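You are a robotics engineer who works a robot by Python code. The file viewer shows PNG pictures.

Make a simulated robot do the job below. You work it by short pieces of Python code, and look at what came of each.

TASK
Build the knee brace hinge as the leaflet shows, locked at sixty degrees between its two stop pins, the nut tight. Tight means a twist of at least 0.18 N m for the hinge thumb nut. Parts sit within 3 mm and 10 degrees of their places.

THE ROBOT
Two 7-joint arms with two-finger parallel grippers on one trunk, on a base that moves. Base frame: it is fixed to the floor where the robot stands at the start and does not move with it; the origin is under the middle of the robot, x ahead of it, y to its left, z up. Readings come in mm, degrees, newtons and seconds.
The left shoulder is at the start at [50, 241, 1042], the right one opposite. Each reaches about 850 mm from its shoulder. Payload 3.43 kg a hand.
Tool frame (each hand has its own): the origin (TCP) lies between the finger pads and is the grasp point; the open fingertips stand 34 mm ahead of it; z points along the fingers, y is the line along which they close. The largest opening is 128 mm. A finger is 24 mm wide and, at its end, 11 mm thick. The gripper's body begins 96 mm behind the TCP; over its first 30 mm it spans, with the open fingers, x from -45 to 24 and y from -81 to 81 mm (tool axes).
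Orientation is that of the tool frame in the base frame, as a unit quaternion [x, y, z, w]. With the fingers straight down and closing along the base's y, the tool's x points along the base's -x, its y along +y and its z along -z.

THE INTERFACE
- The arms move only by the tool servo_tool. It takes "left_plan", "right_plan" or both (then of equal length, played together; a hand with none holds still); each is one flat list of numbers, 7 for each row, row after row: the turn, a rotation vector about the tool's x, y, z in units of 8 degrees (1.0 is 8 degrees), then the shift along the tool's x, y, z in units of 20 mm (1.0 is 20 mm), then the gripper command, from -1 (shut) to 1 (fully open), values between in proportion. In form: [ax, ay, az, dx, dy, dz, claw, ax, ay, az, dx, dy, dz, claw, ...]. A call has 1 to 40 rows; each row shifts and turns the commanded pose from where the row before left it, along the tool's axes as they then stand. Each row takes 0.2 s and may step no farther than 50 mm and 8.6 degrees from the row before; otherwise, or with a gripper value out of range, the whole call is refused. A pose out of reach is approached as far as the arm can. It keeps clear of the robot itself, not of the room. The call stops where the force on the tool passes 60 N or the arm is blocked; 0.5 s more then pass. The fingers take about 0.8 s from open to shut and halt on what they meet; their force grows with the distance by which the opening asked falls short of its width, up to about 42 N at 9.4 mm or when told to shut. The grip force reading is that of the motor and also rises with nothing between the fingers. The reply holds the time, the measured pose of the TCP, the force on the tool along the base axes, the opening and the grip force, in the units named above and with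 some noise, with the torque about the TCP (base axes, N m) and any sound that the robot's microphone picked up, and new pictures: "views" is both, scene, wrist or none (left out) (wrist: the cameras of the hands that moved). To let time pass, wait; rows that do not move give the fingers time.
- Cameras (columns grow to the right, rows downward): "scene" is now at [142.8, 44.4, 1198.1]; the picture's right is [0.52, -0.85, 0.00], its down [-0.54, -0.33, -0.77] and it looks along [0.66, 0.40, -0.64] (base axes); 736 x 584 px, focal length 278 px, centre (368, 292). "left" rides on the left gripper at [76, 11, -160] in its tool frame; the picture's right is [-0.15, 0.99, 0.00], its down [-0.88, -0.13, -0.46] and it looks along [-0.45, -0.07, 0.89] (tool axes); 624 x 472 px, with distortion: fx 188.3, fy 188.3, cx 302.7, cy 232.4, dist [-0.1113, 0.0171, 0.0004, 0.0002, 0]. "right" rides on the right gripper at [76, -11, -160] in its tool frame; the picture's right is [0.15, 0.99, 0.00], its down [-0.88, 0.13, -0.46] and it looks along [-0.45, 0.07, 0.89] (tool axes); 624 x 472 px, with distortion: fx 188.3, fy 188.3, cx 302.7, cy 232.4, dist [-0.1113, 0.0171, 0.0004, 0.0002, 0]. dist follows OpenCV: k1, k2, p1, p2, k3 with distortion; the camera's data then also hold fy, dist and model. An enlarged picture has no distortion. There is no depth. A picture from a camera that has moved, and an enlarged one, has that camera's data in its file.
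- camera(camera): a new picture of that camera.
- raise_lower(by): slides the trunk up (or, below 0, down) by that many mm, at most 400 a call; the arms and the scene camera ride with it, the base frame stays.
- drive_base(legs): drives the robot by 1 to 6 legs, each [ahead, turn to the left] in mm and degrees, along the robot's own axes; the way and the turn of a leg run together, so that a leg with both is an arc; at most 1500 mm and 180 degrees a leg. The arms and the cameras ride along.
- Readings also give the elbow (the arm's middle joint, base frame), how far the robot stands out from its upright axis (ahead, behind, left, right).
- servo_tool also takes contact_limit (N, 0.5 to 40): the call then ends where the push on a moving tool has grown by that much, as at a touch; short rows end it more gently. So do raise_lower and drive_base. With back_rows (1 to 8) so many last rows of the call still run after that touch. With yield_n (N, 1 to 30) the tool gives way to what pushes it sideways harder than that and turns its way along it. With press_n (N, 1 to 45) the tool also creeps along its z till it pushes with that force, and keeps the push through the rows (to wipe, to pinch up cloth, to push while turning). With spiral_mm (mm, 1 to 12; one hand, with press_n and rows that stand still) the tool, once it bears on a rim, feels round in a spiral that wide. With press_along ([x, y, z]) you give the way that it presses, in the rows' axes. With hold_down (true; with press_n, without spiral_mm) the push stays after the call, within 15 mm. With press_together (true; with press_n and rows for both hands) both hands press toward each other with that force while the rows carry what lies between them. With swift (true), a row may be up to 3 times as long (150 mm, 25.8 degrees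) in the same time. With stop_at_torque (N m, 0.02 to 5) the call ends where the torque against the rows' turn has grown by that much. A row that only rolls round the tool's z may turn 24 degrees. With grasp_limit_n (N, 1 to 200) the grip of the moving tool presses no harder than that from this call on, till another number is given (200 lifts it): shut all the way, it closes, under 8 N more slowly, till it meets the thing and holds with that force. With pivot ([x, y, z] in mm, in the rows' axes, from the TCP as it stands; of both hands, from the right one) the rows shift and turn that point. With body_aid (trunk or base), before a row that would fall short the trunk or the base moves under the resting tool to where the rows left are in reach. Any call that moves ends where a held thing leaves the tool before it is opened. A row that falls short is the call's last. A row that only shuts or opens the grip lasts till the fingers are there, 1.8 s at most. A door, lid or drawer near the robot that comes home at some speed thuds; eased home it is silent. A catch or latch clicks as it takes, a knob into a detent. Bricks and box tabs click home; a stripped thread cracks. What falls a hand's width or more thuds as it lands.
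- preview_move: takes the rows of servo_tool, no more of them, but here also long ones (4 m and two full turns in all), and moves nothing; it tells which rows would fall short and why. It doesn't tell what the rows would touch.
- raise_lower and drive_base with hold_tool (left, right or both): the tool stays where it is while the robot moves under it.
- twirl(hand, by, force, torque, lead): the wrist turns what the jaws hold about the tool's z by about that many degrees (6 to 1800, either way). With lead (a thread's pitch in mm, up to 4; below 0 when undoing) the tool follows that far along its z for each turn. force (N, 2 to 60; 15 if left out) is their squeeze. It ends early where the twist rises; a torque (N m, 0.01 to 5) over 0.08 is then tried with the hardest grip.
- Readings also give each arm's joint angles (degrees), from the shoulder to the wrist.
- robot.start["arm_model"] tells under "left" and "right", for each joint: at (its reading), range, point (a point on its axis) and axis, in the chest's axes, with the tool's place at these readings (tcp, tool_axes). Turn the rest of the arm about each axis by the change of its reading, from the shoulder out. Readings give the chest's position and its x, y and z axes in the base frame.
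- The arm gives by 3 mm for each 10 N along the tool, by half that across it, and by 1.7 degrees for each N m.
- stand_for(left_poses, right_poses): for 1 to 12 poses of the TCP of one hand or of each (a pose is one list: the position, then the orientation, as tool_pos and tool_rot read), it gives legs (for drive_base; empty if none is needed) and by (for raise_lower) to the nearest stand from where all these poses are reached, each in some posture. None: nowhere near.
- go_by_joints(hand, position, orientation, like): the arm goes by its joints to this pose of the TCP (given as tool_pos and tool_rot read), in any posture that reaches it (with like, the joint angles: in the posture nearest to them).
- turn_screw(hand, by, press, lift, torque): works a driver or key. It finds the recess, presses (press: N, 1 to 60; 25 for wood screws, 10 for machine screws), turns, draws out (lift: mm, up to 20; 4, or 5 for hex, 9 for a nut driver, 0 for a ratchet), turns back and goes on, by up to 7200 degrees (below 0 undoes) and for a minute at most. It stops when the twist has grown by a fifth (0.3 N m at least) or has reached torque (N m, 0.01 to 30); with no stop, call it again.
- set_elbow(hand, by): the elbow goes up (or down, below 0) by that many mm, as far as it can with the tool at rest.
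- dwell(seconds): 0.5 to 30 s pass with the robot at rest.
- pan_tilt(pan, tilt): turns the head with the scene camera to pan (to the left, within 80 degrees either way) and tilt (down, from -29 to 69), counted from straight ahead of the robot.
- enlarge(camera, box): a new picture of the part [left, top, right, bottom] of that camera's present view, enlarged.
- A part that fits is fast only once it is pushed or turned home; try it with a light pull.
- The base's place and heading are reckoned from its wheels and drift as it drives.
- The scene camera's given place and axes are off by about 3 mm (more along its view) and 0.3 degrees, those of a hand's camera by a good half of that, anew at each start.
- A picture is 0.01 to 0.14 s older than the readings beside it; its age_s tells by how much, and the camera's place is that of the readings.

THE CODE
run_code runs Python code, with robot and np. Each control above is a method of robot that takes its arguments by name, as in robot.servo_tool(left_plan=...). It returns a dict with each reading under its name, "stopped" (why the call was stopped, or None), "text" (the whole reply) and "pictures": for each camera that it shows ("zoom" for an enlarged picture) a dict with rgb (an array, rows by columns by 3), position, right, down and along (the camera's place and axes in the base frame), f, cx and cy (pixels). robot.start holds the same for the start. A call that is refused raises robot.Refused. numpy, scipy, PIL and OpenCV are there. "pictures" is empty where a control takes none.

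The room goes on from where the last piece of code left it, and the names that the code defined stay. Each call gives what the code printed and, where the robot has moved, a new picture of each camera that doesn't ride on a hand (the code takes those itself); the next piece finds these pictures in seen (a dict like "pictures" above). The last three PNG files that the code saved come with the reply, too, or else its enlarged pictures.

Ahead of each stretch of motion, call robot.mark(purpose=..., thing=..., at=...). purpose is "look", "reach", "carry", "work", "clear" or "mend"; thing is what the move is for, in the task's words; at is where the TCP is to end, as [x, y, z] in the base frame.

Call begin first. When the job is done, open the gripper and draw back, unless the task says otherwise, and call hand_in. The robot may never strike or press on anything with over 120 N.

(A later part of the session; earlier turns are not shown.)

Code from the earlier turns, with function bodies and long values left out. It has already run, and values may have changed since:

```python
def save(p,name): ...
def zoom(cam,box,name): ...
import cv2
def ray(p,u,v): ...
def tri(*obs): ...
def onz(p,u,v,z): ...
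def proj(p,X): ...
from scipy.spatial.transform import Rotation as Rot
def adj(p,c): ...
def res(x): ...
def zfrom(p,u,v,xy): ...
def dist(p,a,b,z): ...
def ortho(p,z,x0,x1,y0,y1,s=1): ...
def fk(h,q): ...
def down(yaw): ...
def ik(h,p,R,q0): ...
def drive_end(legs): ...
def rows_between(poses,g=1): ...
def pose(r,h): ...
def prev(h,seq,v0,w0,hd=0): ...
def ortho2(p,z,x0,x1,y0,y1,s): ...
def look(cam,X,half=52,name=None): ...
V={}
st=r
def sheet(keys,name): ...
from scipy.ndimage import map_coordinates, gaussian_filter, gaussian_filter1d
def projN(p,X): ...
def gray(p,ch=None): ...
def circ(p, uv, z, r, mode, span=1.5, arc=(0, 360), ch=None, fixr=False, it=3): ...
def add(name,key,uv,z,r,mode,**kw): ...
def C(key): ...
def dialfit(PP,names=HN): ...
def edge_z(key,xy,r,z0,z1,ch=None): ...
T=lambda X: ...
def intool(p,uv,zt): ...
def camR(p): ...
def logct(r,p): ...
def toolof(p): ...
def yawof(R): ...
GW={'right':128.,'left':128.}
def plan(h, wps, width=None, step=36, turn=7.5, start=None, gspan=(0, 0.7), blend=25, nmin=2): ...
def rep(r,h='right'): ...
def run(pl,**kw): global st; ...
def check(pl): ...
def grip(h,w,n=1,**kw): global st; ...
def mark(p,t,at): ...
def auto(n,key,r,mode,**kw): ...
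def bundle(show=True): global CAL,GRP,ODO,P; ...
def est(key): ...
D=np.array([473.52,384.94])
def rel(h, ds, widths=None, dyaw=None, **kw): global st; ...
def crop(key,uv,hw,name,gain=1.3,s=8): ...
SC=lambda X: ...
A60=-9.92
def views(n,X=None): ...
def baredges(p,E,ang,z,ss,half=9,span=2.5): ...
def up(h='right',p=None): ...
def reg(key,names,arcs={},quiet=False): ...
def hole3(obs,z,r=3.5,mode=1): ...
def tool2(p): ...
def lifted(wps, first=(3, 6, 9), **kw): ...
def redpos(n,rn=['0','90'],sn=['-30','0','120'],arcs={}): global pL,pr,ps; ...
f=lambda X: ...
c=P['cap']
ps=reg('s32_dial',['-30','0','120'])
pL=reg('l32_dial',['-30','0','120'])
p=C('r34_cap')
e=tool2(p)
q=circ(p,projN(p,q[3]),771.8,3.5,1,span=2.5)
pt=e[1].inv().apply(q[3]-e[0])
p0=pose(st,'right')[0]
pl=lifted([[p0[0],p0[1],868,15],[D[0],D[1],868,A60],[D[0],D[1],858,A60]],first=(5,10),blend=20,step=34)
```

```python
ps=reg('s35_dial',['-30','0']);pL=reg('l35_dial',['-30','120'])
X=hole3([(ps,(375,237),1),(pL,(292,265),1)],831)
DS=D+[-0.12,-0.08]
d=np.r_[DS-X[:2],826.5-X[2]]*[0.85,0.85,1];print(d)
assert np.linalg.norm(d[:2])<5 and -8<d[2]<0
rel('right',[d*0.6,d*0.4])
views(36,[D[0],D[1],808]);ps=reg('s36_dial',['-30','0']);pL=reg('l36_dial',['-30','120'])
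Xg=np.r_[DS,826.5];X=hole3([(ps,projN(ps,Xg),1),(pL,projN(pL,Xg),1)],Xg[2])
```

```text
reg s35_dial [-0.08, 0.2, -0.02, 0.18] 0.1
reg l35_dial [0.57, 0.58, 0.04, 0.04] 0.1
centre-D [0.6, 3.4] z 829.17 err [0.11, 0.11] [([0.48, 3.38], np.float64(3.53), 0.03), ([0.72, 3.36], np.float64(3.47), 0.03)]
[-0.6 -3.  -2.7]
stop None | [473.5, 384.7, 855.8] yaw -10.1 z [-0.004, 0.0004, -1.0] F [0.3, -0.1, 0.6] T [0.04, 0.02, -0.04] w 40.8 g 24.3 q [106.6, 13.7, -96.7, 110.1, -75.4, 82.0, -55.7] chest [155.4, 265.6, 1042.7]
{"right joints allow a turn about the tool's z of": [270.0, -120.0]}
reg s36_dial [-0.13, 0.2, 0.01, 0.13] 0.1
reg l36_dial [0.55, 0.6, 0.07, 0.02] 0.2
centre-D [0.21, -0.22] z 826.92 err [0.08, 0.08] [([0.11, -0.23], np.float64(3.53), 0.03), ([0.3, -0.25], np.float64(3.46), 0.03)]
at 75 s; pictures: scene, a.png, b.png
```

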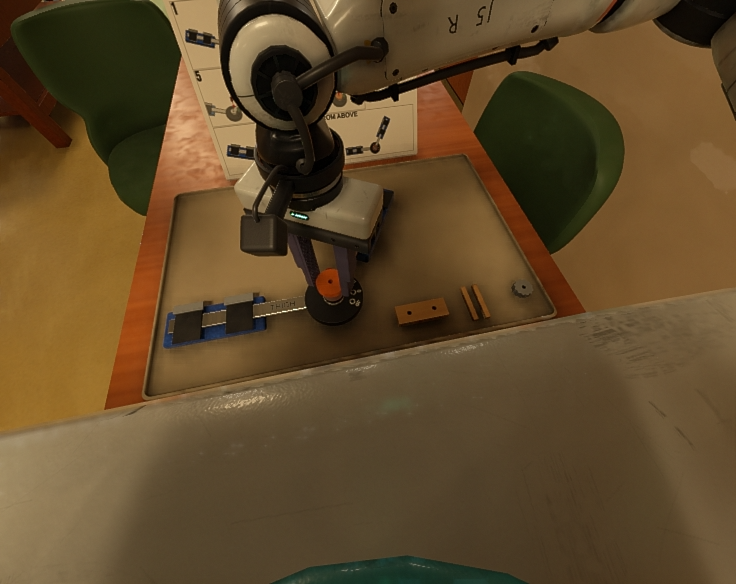

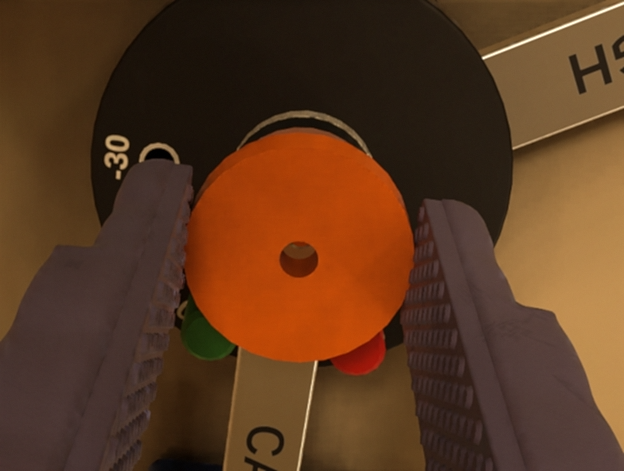

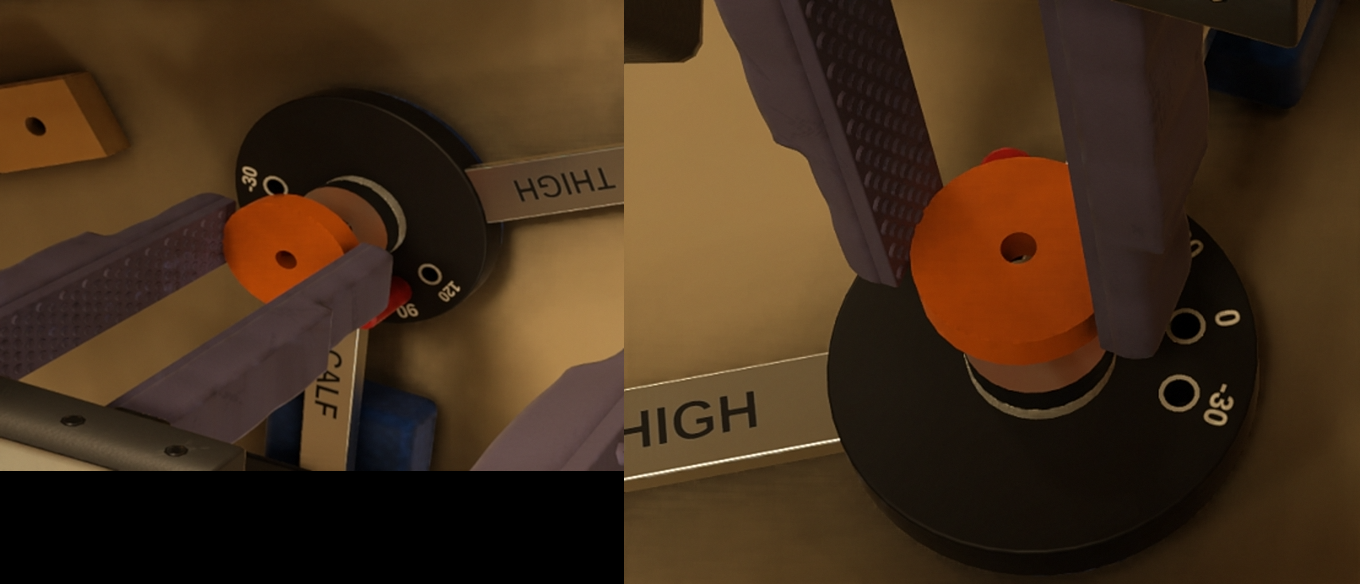

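```python
rel('right',[[-0.1,0.1,-2],[0,0,-3],[0,0,-4],[0,0,-5],[0,0,-5],[0,0,-3],[0,0,-2]],contact_limit=6)
views(37,[D[0],D[1],800]);ps=reg('s37_dial',['0'],arcs={'0':(-120,30)});pL=reg('l37_dial',['120'],arcs={'120':(0,160)})
```

```text
stop None | [471.7, 383.6, 832.7] yaw -9.98 z [-0.004, 0.0003, -1.0] F [-0.6, 0.3, 2.2] T [0.0, -0.01, -0.02] w 40.8 g 23.6 q [104.4, 13.4, -98.8, 110.7, -78.3, 80.0, -55.0] chest [155.4, 265.5, 1042.7]
{"right joints allow a turn about the tool's z of": [270.0, -110.0]}
  poor ring s37_dial 0 0.10938876063063208
reg s37_dial [0.18, 0.39, 0.0, 0.0] 0.0
reg l37_dial [0.52, 0.53, -0.0, -0.0] 0.0
at 77 s; pictures: scene, a.png, b.png
```

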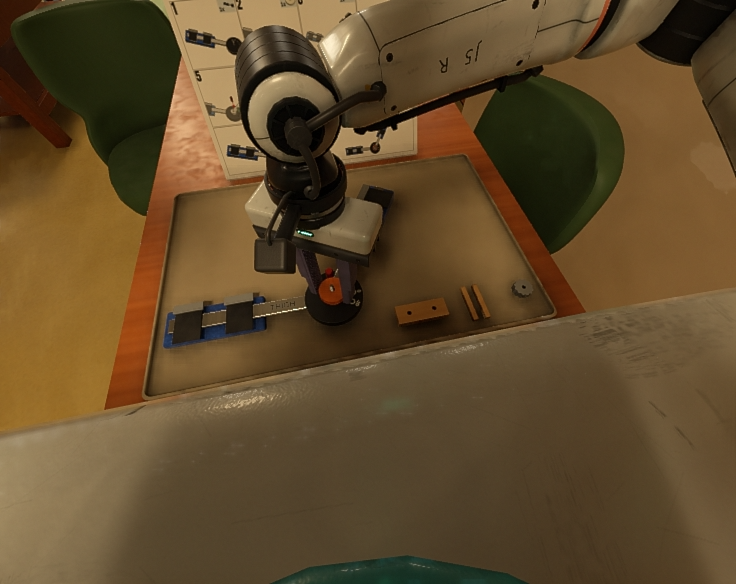

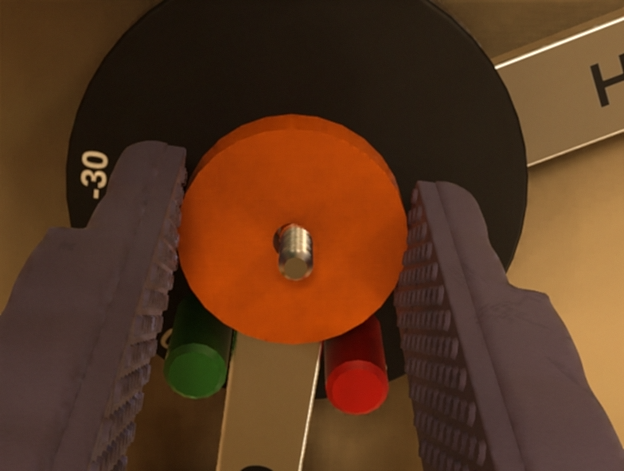

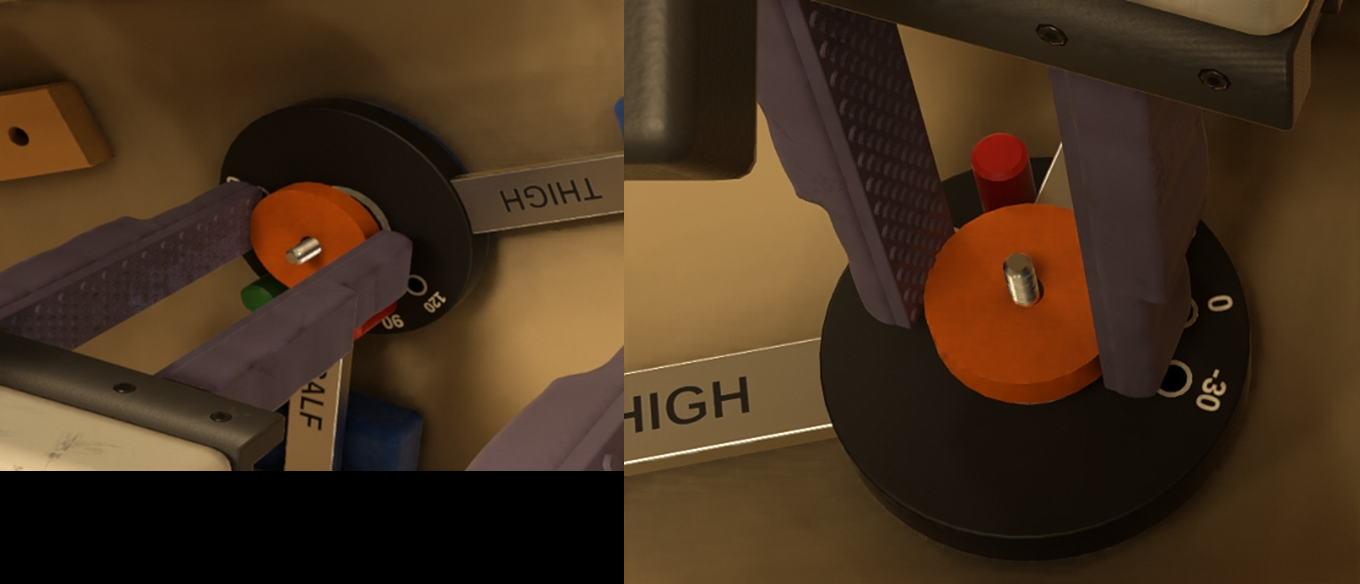

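```python
p=C('r2_nut');n0=P['nut'];im=ortho(p,n0[2],n0[0]-22,n0[0]+22,n0[1]-22,n0[1]+22,14).copy()
for a in range(0,360,30): cv2.line(im,(308,308),(int(308-300*np.sin(np.radians(a))),int(308-300*np.cos(np.radians(a)))),(255,0,0) if a else (0,255,0),1)
ux=np.array([np.cos(np.radians(110.08)),np.sin(np.radians(110.08)),0]);HP=np.r_[D,785.5]+ux*210
im2=ortho(C('r1_thigh'),785.5,HP[0]-60,HP[0]+60,HP[1]-60,HP[1]+60,5).copy();cv2.circle(im2,(300,300),5,(255,0,0),1)
im3=ortho(C('s2_thigh'),785.5,HP[0]-60,HP[0]+60,HP[1]-60,HP[1]+60,5).copy();cv2.circle(im3,(300,300),5,(255,0,0),1)
sheet([im,im2,im3],'a.png')
RL=Rot.from_rotvec(np.radians(-20)*np.array([np.cos(np.radians(20)),np.sin(np.radians(20)),0]))*down(20);print(RL.apply([0,0,1]))
TL=HP+[0,0,8]-RL.apply([0,13,34]);print(TL)
print(robot.preview_move(left_plan=rows_between([pose(st,'left'),(TL+[0,0,40],RL),(TL-[0,0,12],RL)]))['text'])
```

```text
[ 0.1 -0.3 -0.9]
[401.6 581.6 829.9]
every row is in reach
at 77 s; pictures: scene, a.png
```

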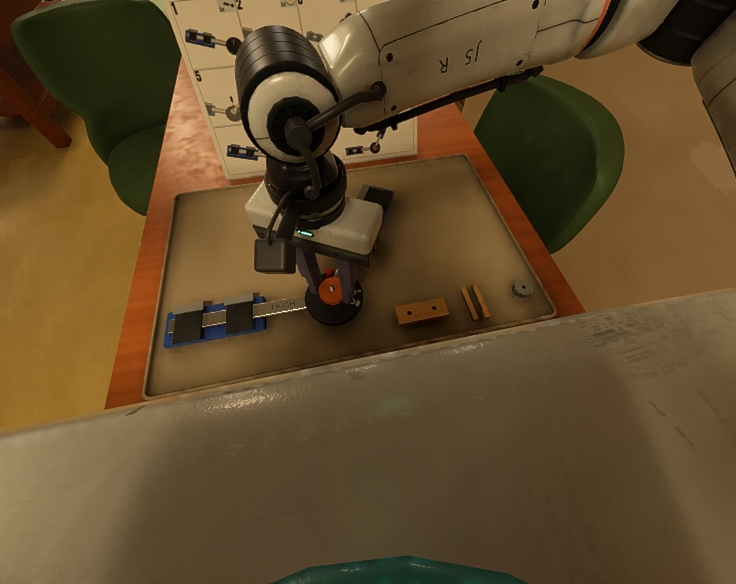

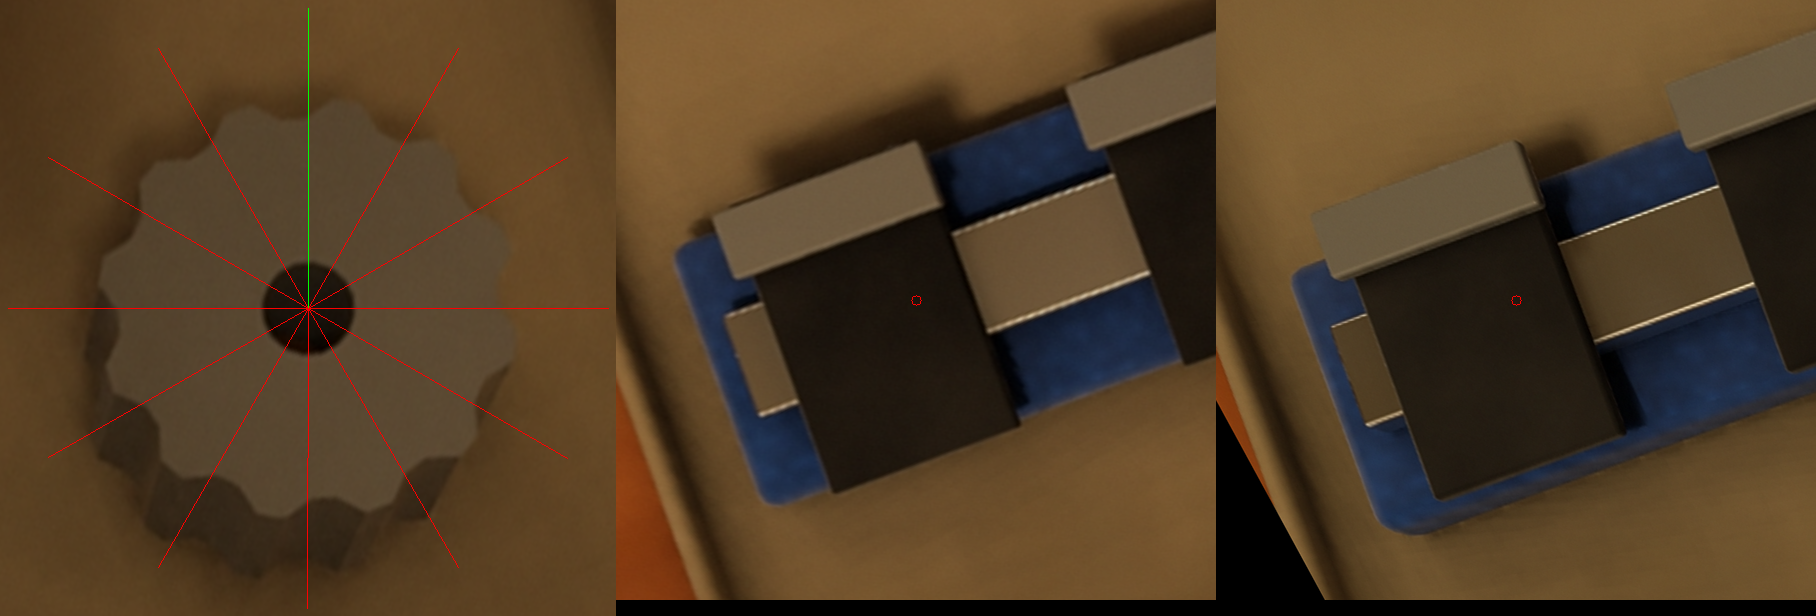

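```python
HP=np.r_[D,785.5]+ux*220;TL=HP+[0,0,9]-RL.apply([0,13,34])
p0=pose(st,'right')[0]
mark('clear','orange cap',[p0[0],p0[1],866])
rel('right',[[0,0,0.8],[0,0,0]],widths=[50,50])
p0=pose(st,'right')[0]
pl=plan('right',[[p0[0],p0[1],868,A60],[n0[0],n0[1],860,4],[n0[0],n0[1],824,4]],blend=16,start=up(),width=42,gspan=(0.3,0.7),step=32)
n=len(pl['rows'])//7;l0,lR=pose(st,'left');lp=[(l0,lR)]
for i in range(1,n+1):
    k=i/n;k=k*k*(3-2*k);kk=min(1,k*1.15)
    lp.append((np.r_[(l0+(TL-l0)*kk)[:2],l0[2]+(TL[2]-l0[2])*k],Rot.from_rotvec((RL*lR.inv()).as_rotvec()*kk)*lR,(128-124*kk)/64-1))
lrows=rows_between(lp);t=robot.preview_move(left_plan=lrows,right_plan=pl['rows'])['text'];print(n,t);assert 'every row' in t
mark('reach','hinge thumb nut',[n0[0],n0[1],805]);run(pl,left_plan=lrows);GW['left']=4;rep(st,'left')
V['r38_nut']=look('right',n0,52,'a.png')
V['s38_dial']=look('scene',[D[0],D[1],800],50);V['l38_dial']=look('left',[D[0],D[1],800],52);sheet(['l38_dial','s38_dial'],'b.png')
V['l38_h']=look('left',HP,52);V['s38_h']=look('scene',HP,61);sheet(['l38_h','s38_h'],'c.png')
```

```text
stop None | [473.1, 384.2, 832.8] yaw -9.98 z [-0.004, 0.0003, -1.0] F [0.4, -0.2, 0.3] T [0.02, 0.0, -0.01] w 50.0 g 0.0 q [104.4, 13.5, -98.8, 110.6, -78.4, 80.0, -55.1] chest [155.4, 265.6, 1042.7]
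{"right joints allow a turn about the tool's z of": [270.0, -110.0]}
14 every row is in reach
stop None | [534.2, 84.6, 823.8] yaw 3.78 z [-0.0019, -0.0021, -1.0] F [0.1, -0.8, 1.0] T [-0.01, -0.03, -0.03] w 42.9 g 0.2 q [103.6, 80.2, -99.8, 138.6, -85.6, 90.9, -105.8] chest [154.2, 265.6, 1041.8]
{"left joints allow a turn about the tool's z of": [40.0, -340.0], "right joints allow a turn about the tool's z of": [270.0, -60.0]}
stop None | [400.4, 591.1, 832.7] yaw 19.88 z [0.1166, -0.3234, -0.939] F [0.0, -0.5, 0.3] T [0.0, -0.05, -0.04] w 3.7 g 0.0 q [-32.3, 119.4, 25.3, 129.2, -60.5, 52.1, -137.1] chest [154.2, 265.6, 1041.8]
{"left joints allow a turn about the tool's z of": [40.0, -340.0], "right joints allow a turn about the tool's z of": [270.0, -60.0]}
at 81 s; pictures: scene, a.png, b.png, c.png
```

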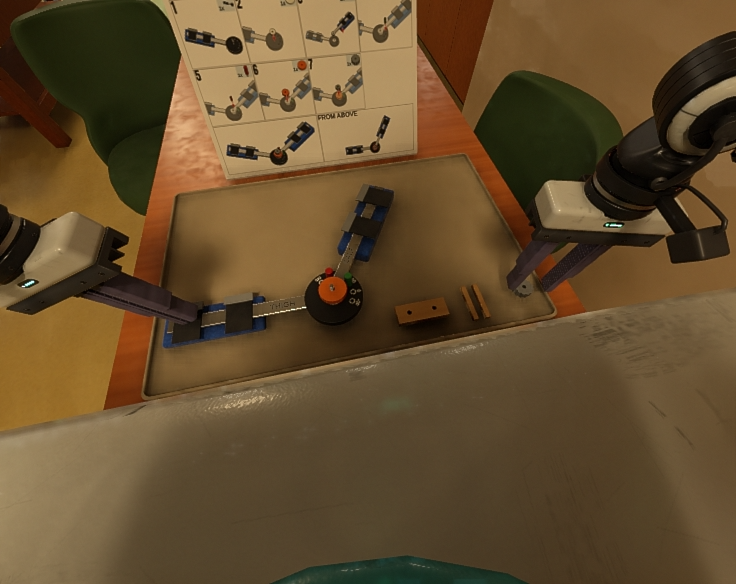

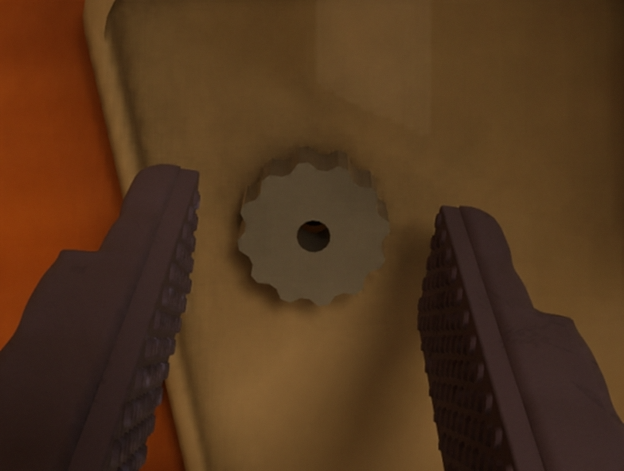

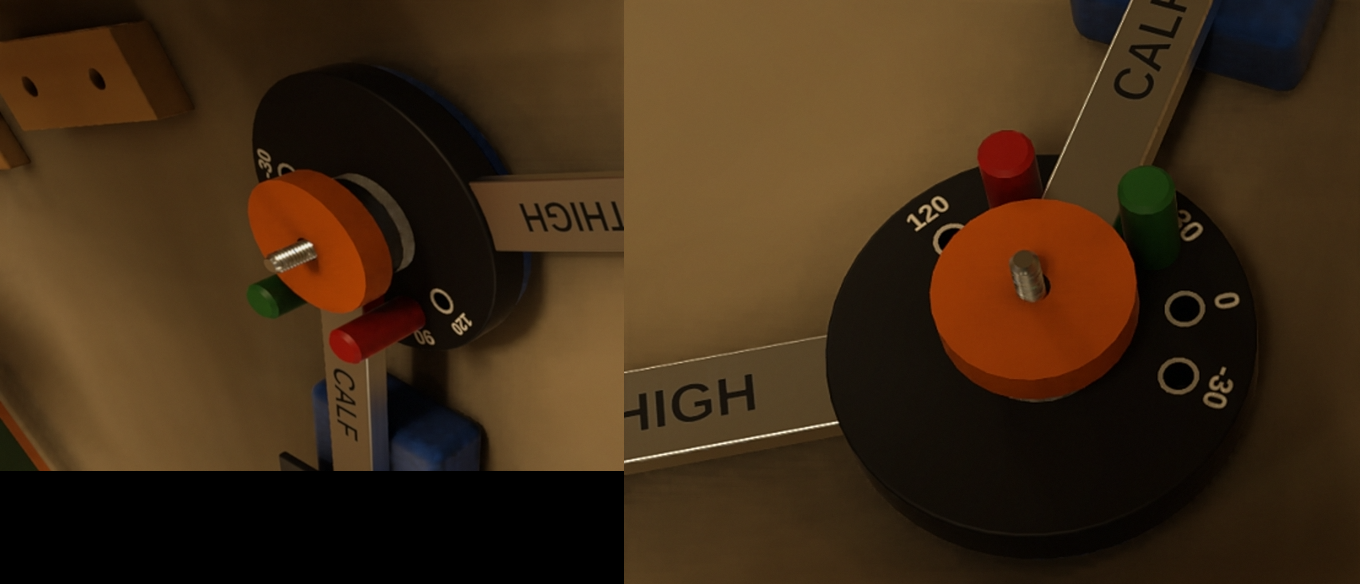

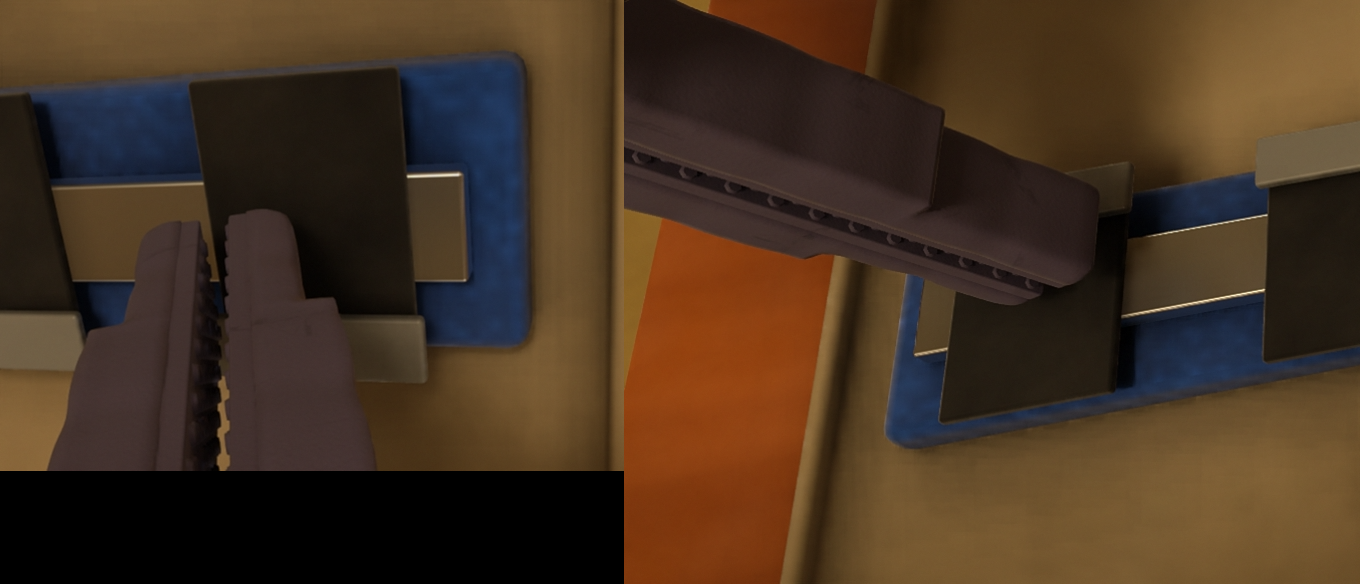

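```python
dn=RL.inv().apply([0,0,-1]);gl=4/64-1
mark('work','thigh bar',TL-[0,0,10])
rows=sum([[0,0,0]+list(dn*d/20)+[gl] for d in (4,4,3,1.5,0,0,0)],[])
st=robot.servo_tool(left_plan=[float(x) for x in rows],press_n=10,press_along=[float(x) for x in dn],hold_down=True);rep(st,'left')
V['r39_nut']=look('right',n0,52,'a.png')
V['s39_dial']=look('scene',[D[0],D[1],812],50);V['l39_dial']=look('left',[D[0],D[1],812],45);sheet(['l39_dial','s39_dial'],'b.png')
p=C('r39_nut');e=tool2(p);q=circ(p,projN(p,n0),777.1,3.3,1,span=2.8);print(e[0],q,e[1].inv().apply(q[3]-e[0]),q[3]-e[0],e[1].apply([0,0,1]).round(4).tolist())
```

```text
stop None | [400.7, 592.1, 821.2] yaw 20.1 z [0.117, -0.3212, -0.9398] F [-1.3, -0.3, 8.9] T [0.02, 0.08, 0.0] w 3.8 g 0.0 q [-34.1, 119.9, 24.8, 129.1, -61.9, 50.3, -137.0] chest [153.8, 265.2, 1041.7]
{'left_mean force': [-2.33, 0.64, 12.75], 'left_still pressing with': 10, 'right_mean force': [0.11, 0.34, 0.6], "left joints allow a turn about the tool's z of": [40.0, -340.0]}
[533.7  84.8 822.6] (array([314.7, 233.8]), np.float64(3.286048117855866), 0.0009603492778682554, array([535.1,  85.5, 777.1])) [-1.6  0.6 45.5] [  1.4   0.7 -45.5] [-0.002, -0.0017, -1.0]
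at 82 s; pictures: scene, a.png, b.png
```

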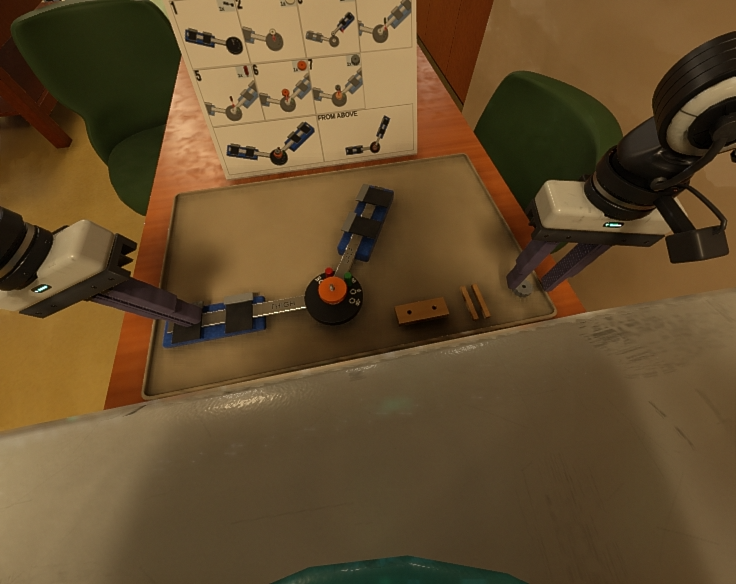

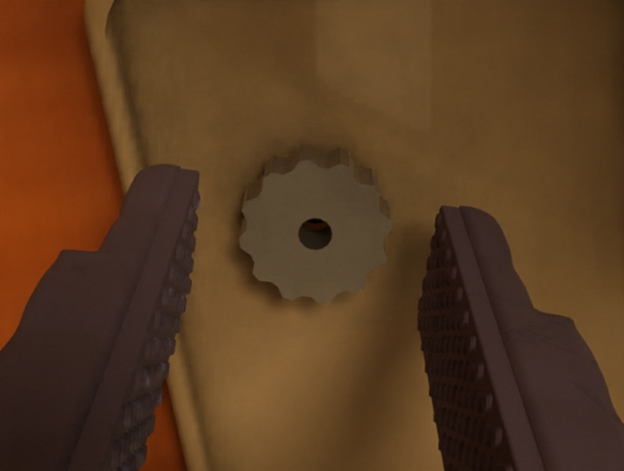

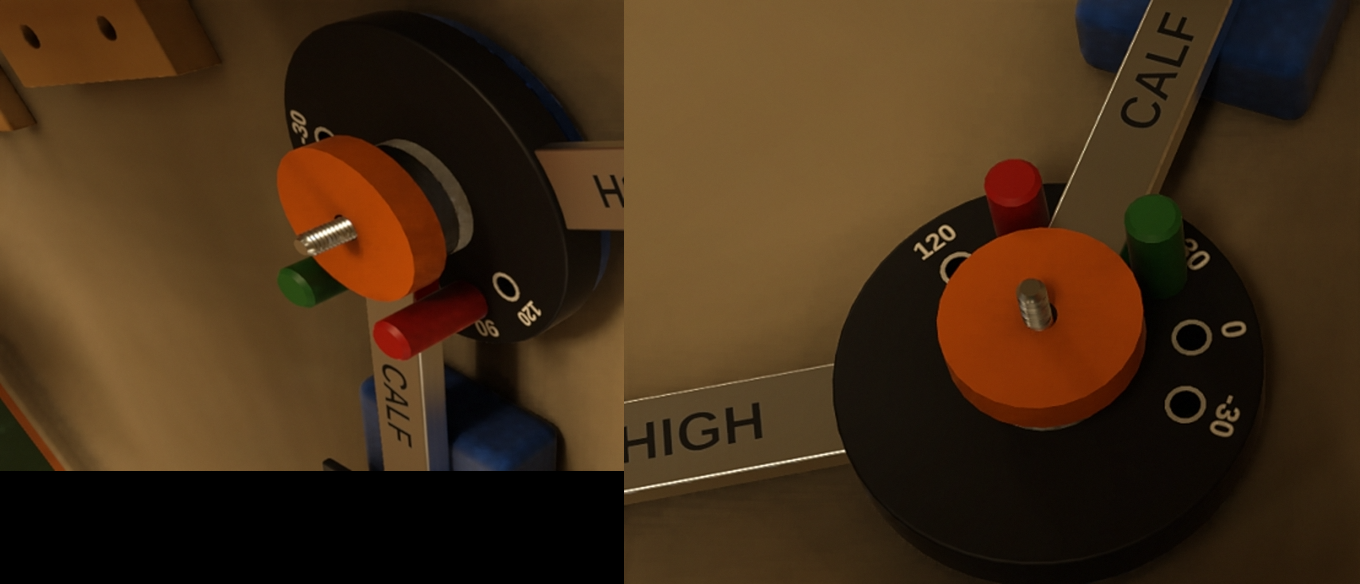

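```python
mark('reach','hinge thumb nut',[n0[0],n0[1],805])
rel('right',[[0.6,0.3,-6.5],[0.5,0.25,-8],[0,0,-4.3]],widths=[42,42,42])
V['r40_nut']=look('right',n0,52,'a.png')
p=C('r40_nut');e=tool2(p);q=circ(p,projN(p,n0),777.1,3.3,1,span=2.8);pt=e[1].inv().apply(q[3]-e[0]);print(e[0],q,pt,e[1].apply([0,0,1]).round(4).tolist())
pL=reg('l39_dial',['120']);g=gray(pL);zs=np.arange(804.5,813.5,0.02);a0=np.arctan2(*(pL['position'][:2]-D)[::-1]);per=np.arange(0.6,2.6,0.01);A=0
for a in a0+np.radians(np.arange(-30,31,6)):
    q_=projN(pL,np.c_[np.full_like(zs,D[0]+3*np.cos(a)),np.full_like(zs,D[1]+3*np.sin(a)),zs]);I=map_coordinates(g,[q_[:,1],q_[:,0]],order=3);I=(I-gaussian_filter1d(I,50))*np.hanning(len(I))
    A=A+np.abs(np.exp(2j*np.pi*zs[None]/per[:,None])@I)
print('pitch',per[A.argmax()]);crop('l39_dial',(327,236),40,'b.png',1.0,10);
```

```text
stop None | [535.4, 84.8, 806.9] yaw 3.67 z [-0.0019, -0.0041, -1.0] F [-1.0, 0.7, 6.8] T [-0.17, -0.04, 0.02] w 42.9 g 0.1 q [101.0, 79.9, -101.3, 138.5, -89.1, 88.6, -105.5] chest [153.5, 266.2, 1041.7]
{'left_still pressing with': 10, "right joints allow a turn about the tool's z of": [270.0, -60.0]}
[535.3  84.5 805.7] (array([305.2, 232.7]), np.float64(3.292558886205426), 0.004065825409794499, array([535.6,  84.3, 777.1])) [-0.3 -0.1 28.6] [0.0001, -0.0062, -1.0]
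reg l39_dial [-2.13, 2.02, -0.02, 0.02] 0.2
pitch 1.0200000000000005
at 83 s; pictures: scene, a.png, b.png
```

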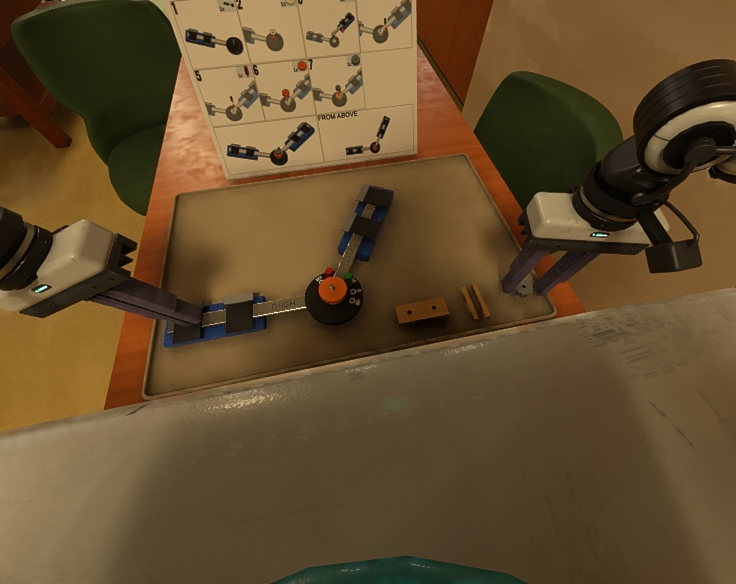

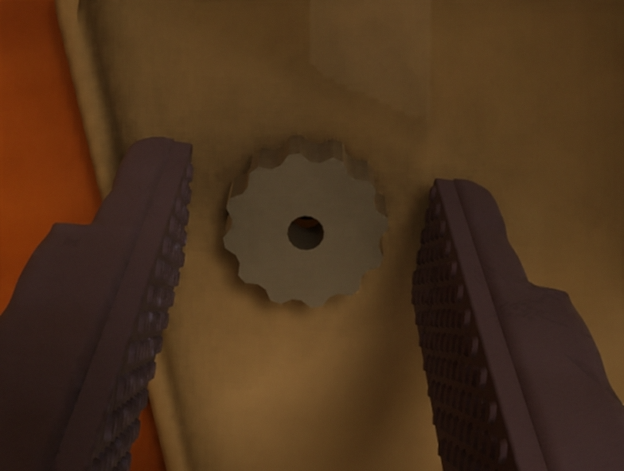

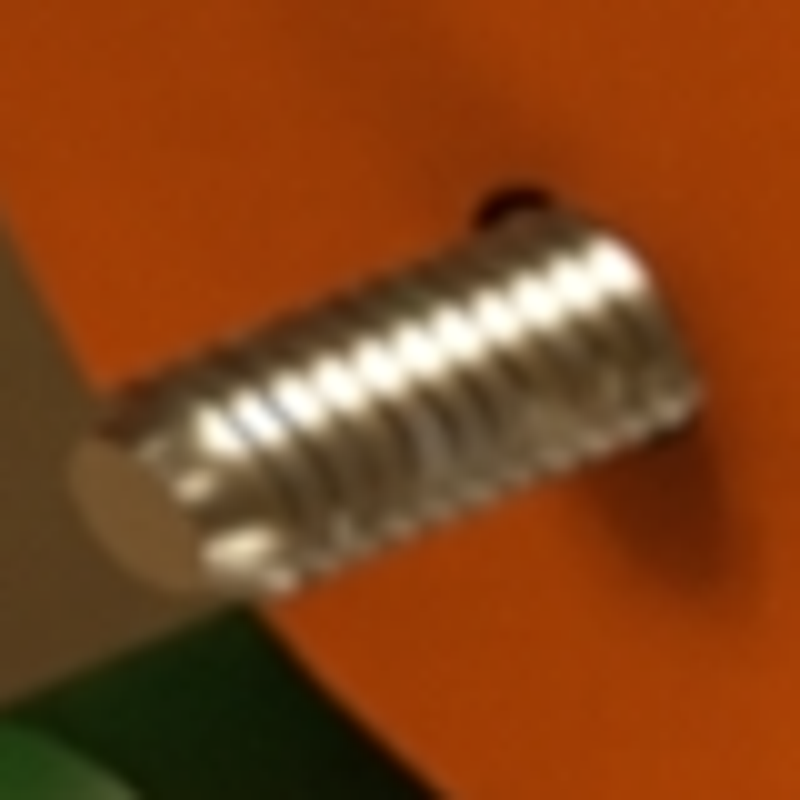

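```python
grip('right',33)
V['r41_nut']=look('right',n0,52,'a.png');V['s41_nut']=look('scene',n0,45,'b.png')
p=C('r41_nut');e=tool2(p);q=circ(p,projN(p,n0),777.1,3.3,1,span=2.8);pt=e[1].inv().apply(q[3]-e[0]);print(e[0],q,pt,e[1].apply([0,0,1]).round(4).tolist())
```

```text
stop None | [535.4, 83.2, 807.6] yaw 3.56 z [0.0024, -0.0139, -0.9999] F [-0.4, -4.2, 5.3] T [-0.3, -0.09, -0.09] w 33.3 g 1.9 q [101.0, 79.8, -101.3, 138.6, -89.4, 89.0, -105.1] chest [153.6, 265.9, 1041.5]
{'left_mean force': [-1.54, 0.86, 10.23], 'left_still pressing with': 10, 'right_mean force': [-0.46, -1.4, 6.51], "right joints allow a turn about the tool's z of": [270.0, -60.0]}
[535.8  83.  806.7] (array([306.9, 236.4]), np.float64(3.312648883080283), 0.027471183943156285, array([536.4,  84.1, 777.1])) [-0.6  1.5 29.5] [0.0033, -0.0125, -0.9999]
at 85 s; pictures: scene, a.png, b.png
```

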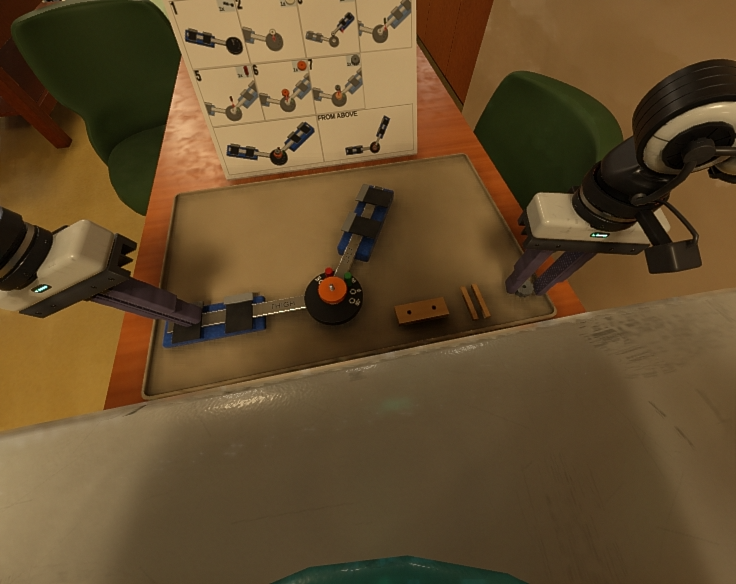

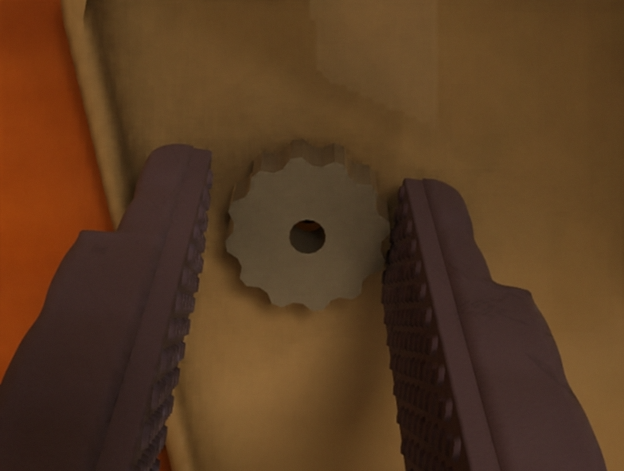

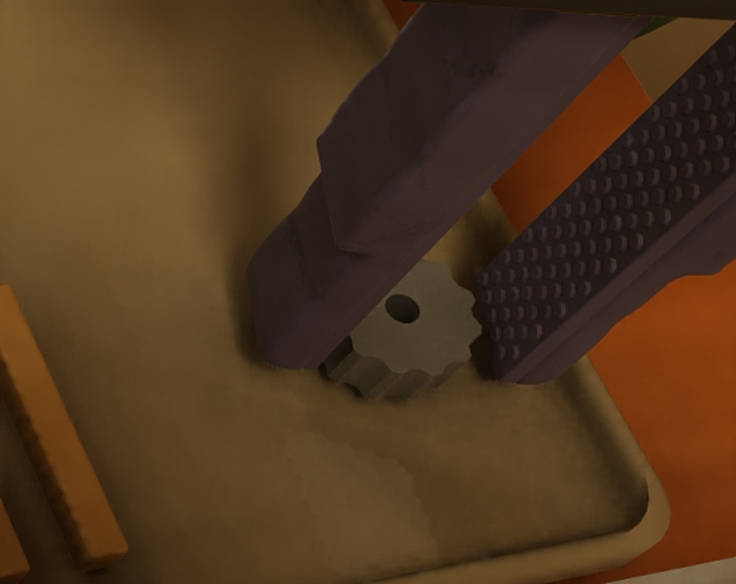

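```python
ims=[]
wv=np.array([np.cos(np.radians(110)),np.sin(np.radians(110))]);vv=np.array([np.cos(np.radians(20)),np.sin(np.radians(20))])
for k,z in (('r0_wn',771),('r39_nut',771),('r1_wn',762.8)):
    p=C(k);q=circ(p,projN(p,n0+([0,2,0] if k[1]=='0' else 0)),777.1,3.3,1,span=2.8);c=q[3]
    im=np.clip(ortho(p,z,c[0]-50,c[0]+50,c[1]-65,c[1]+35,6)*1.6,0,255).astype('u1').copy()
    px=lambda X:(int((c[0]+50-X[0])*6),int((c[1]+35-X[1])*6))
    for d in (25,30,35,40): cv2.line(im,px(c[:2]-wv*d-vv*35),px(c[:2]-wv*d-vv*20),(0,0,255),1)
    ims.append(im)
sheet(ims,'a.png')
```

```text
at 85 s; pictures: a.png
```

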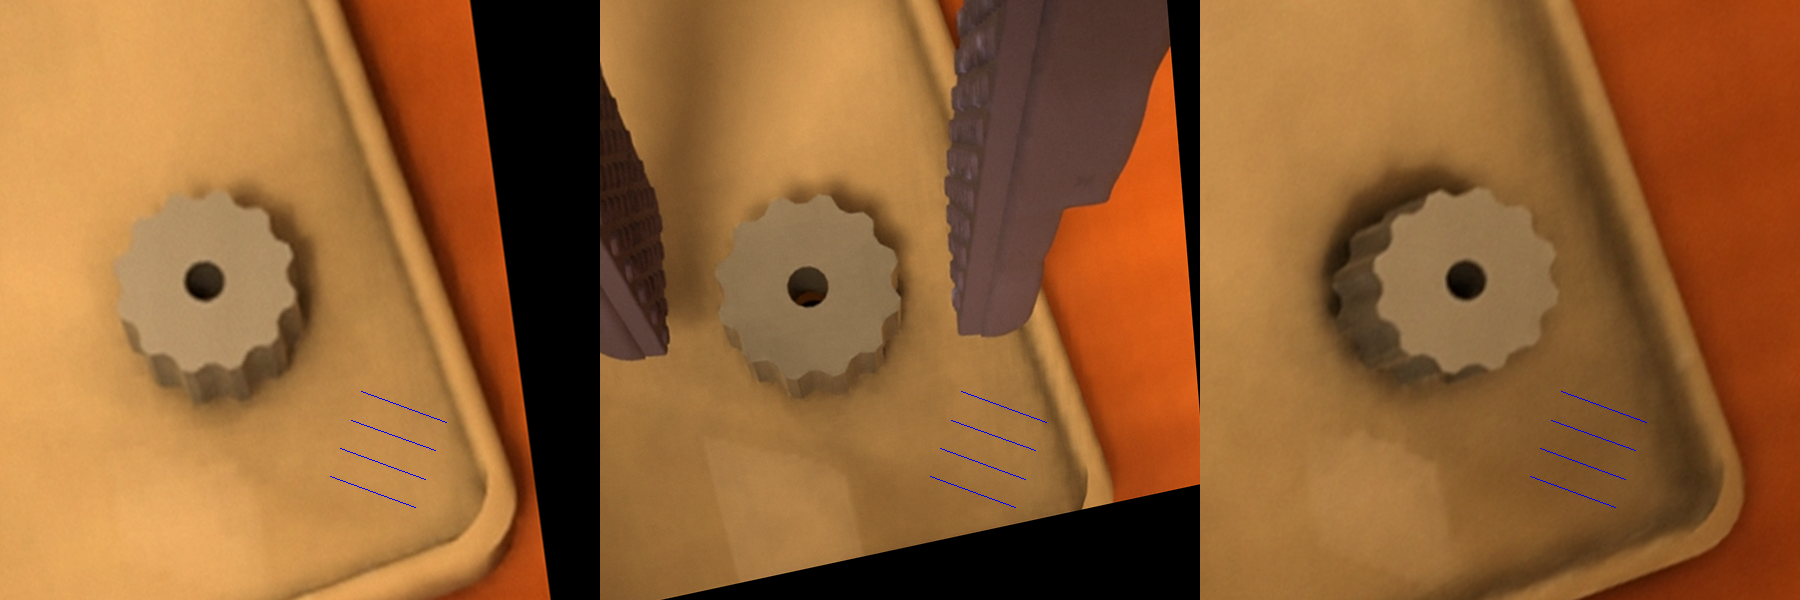

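```python
mark('mend','hinge thumb nut',[n0[0],n0[1]+1,804.5])
rel('right',[[0,0.3,2.5],[0,0.6,0],[0,0,-1.5],[0,0,-1.5]])
V['r42_nut']=look('right',n0,52,'a.png')
p=C('r42_nut');e=tool2(p);q=circ(p,projN(p,n0),777.1,3.3,1,span=2.8);pt=e[1].inv().apply(q[3]-e[0]);print(e[0],q,pt,e[1].apply([0,0,1]).round(4).tolist())
```

```text
stop None | [535.3, 85.3, 805.4] yaw 3.55 z [0.0001, -0.002, -1.0] F [-0.9, 0.7, -0.2] T [0.0, -0.01, 0.01] w 32.9 g 0.1 q [104.0, 79.8, -104.9, 138.5, -89.2, 87.6, -105.5] chest [153.8, 266.0, 1041.9]
{'left_still pressing with': 10, "right joints allow a turn about the tool's z of": [270.0, -60.0]}
[535.   85.1 803.9] (array([305.9, 231.3]), np.float64(3.2955846026129385), 0.0056816321362984645, array([535. ,  83.9, 777.1])) [-0.  -1.1 26.8] [-0.0017, -0.0019, -1.0]
at 86 s; pictures: scene, a.png
```

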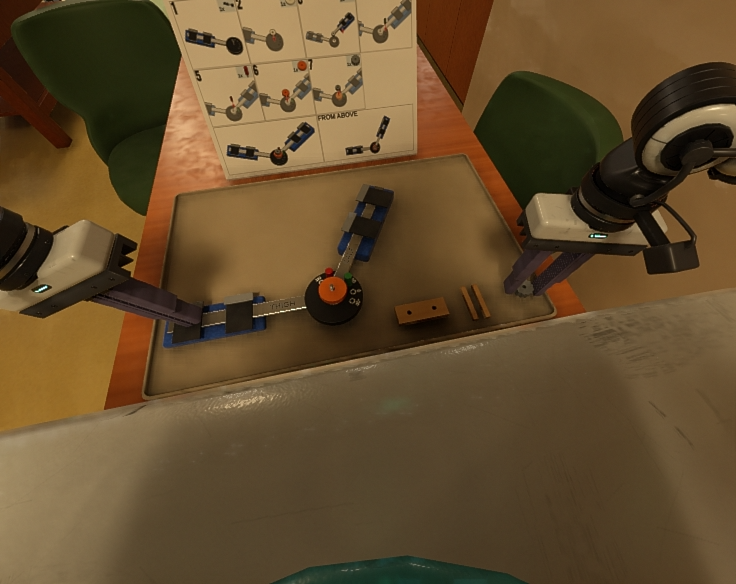

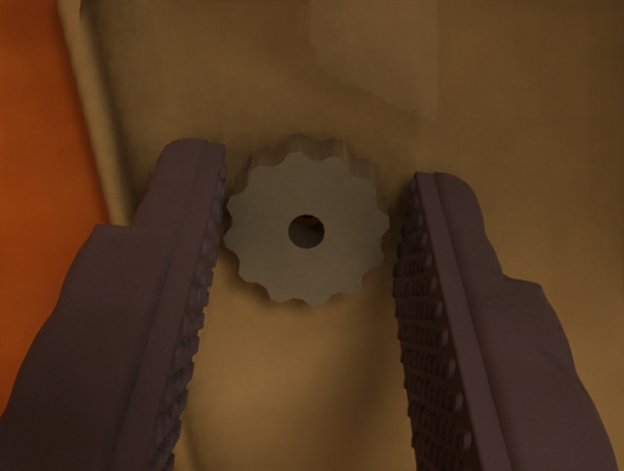

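```python
mark('carry','hinge thumb nut',[D[0],D[1],857])
grip('right',0,grasp_limit_n=25);assert 26<st['right_width']<31
V['r43_nut']=look('right',n0,52)
p=C('r43_nut');e=tool2(p);q=circ(p,projN(p,n0),777.1,3.3,1,span=2.8);pt=e[1].inv().apply(q[3]-e[0]);print(q,pt)
p0=pose(st,'right')[0]
pl=lifted([[p0[0],p0[1],850,3.6],[p0[0]-15,p0[1]+80,874,0],[D[0],D[1]-1,874,-15],[D[0],D[1]-1,864,-15]],first=(4,9),blend=20,step=34);check(pl);run(pl)
def views(n,X):
    V[f'r{n}_dial']=look('right',X,52,'a.png')
    V[f'l{n}_dial']=look('left',X,45);V[f's{n}_dial']=look('scene',X,50);sheet([f'l{n}_dial',f's{n}_dial'],'b.png')
views(44,[D[0],D[1],812])
```

```text
stop None | [535.5, 85.5, 805.1] yaw 3.55 z [0.0021, -0.0019, -1.0] F [0.8, -0.1, -0.3] T [0.01, -0.01, -0.02] w 28.9 g 23.2 q [103.8, 79.8, -104.9, 138.5, -89.4, 87.5, -105.4] chest [153.8, 266.0, 1041.9]
{'left_mean force': [-1.98, 0.99, 9.84], 'left_still pressing with': 10, 'right_mean force': [-0.08, -0.22, -0.03], "right joints allow a turn about the tool's z of": [270.0, -60.0]}
(array([310.6, 235.4]), np.float64(3.3115795532845733), 0.0052593284447346456, array([536.2,  85.4, 777.1])) [-0.8 -0.1 26.9]
15 rows every row is in reach
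stop None | [473.0, 384.2, 864.2] yaw -14.71 z [-0.0062, -0.0012, -1.0] F [0.3, -0.2, -0.2] T [-0.01, 0.0, -0.01] w 28.9 g 23.2 q [109.0, 13.6, -97.3, 109.6, -72.9, 81.5, -51.9] chest [153.9, 266.0, 1041.3]
{'left_still pressing with': 10, "right joints allow a turn about the tool's z of": [270.0, -120.0]}
at 91 s; pictures: scene, a.png, b.png
```

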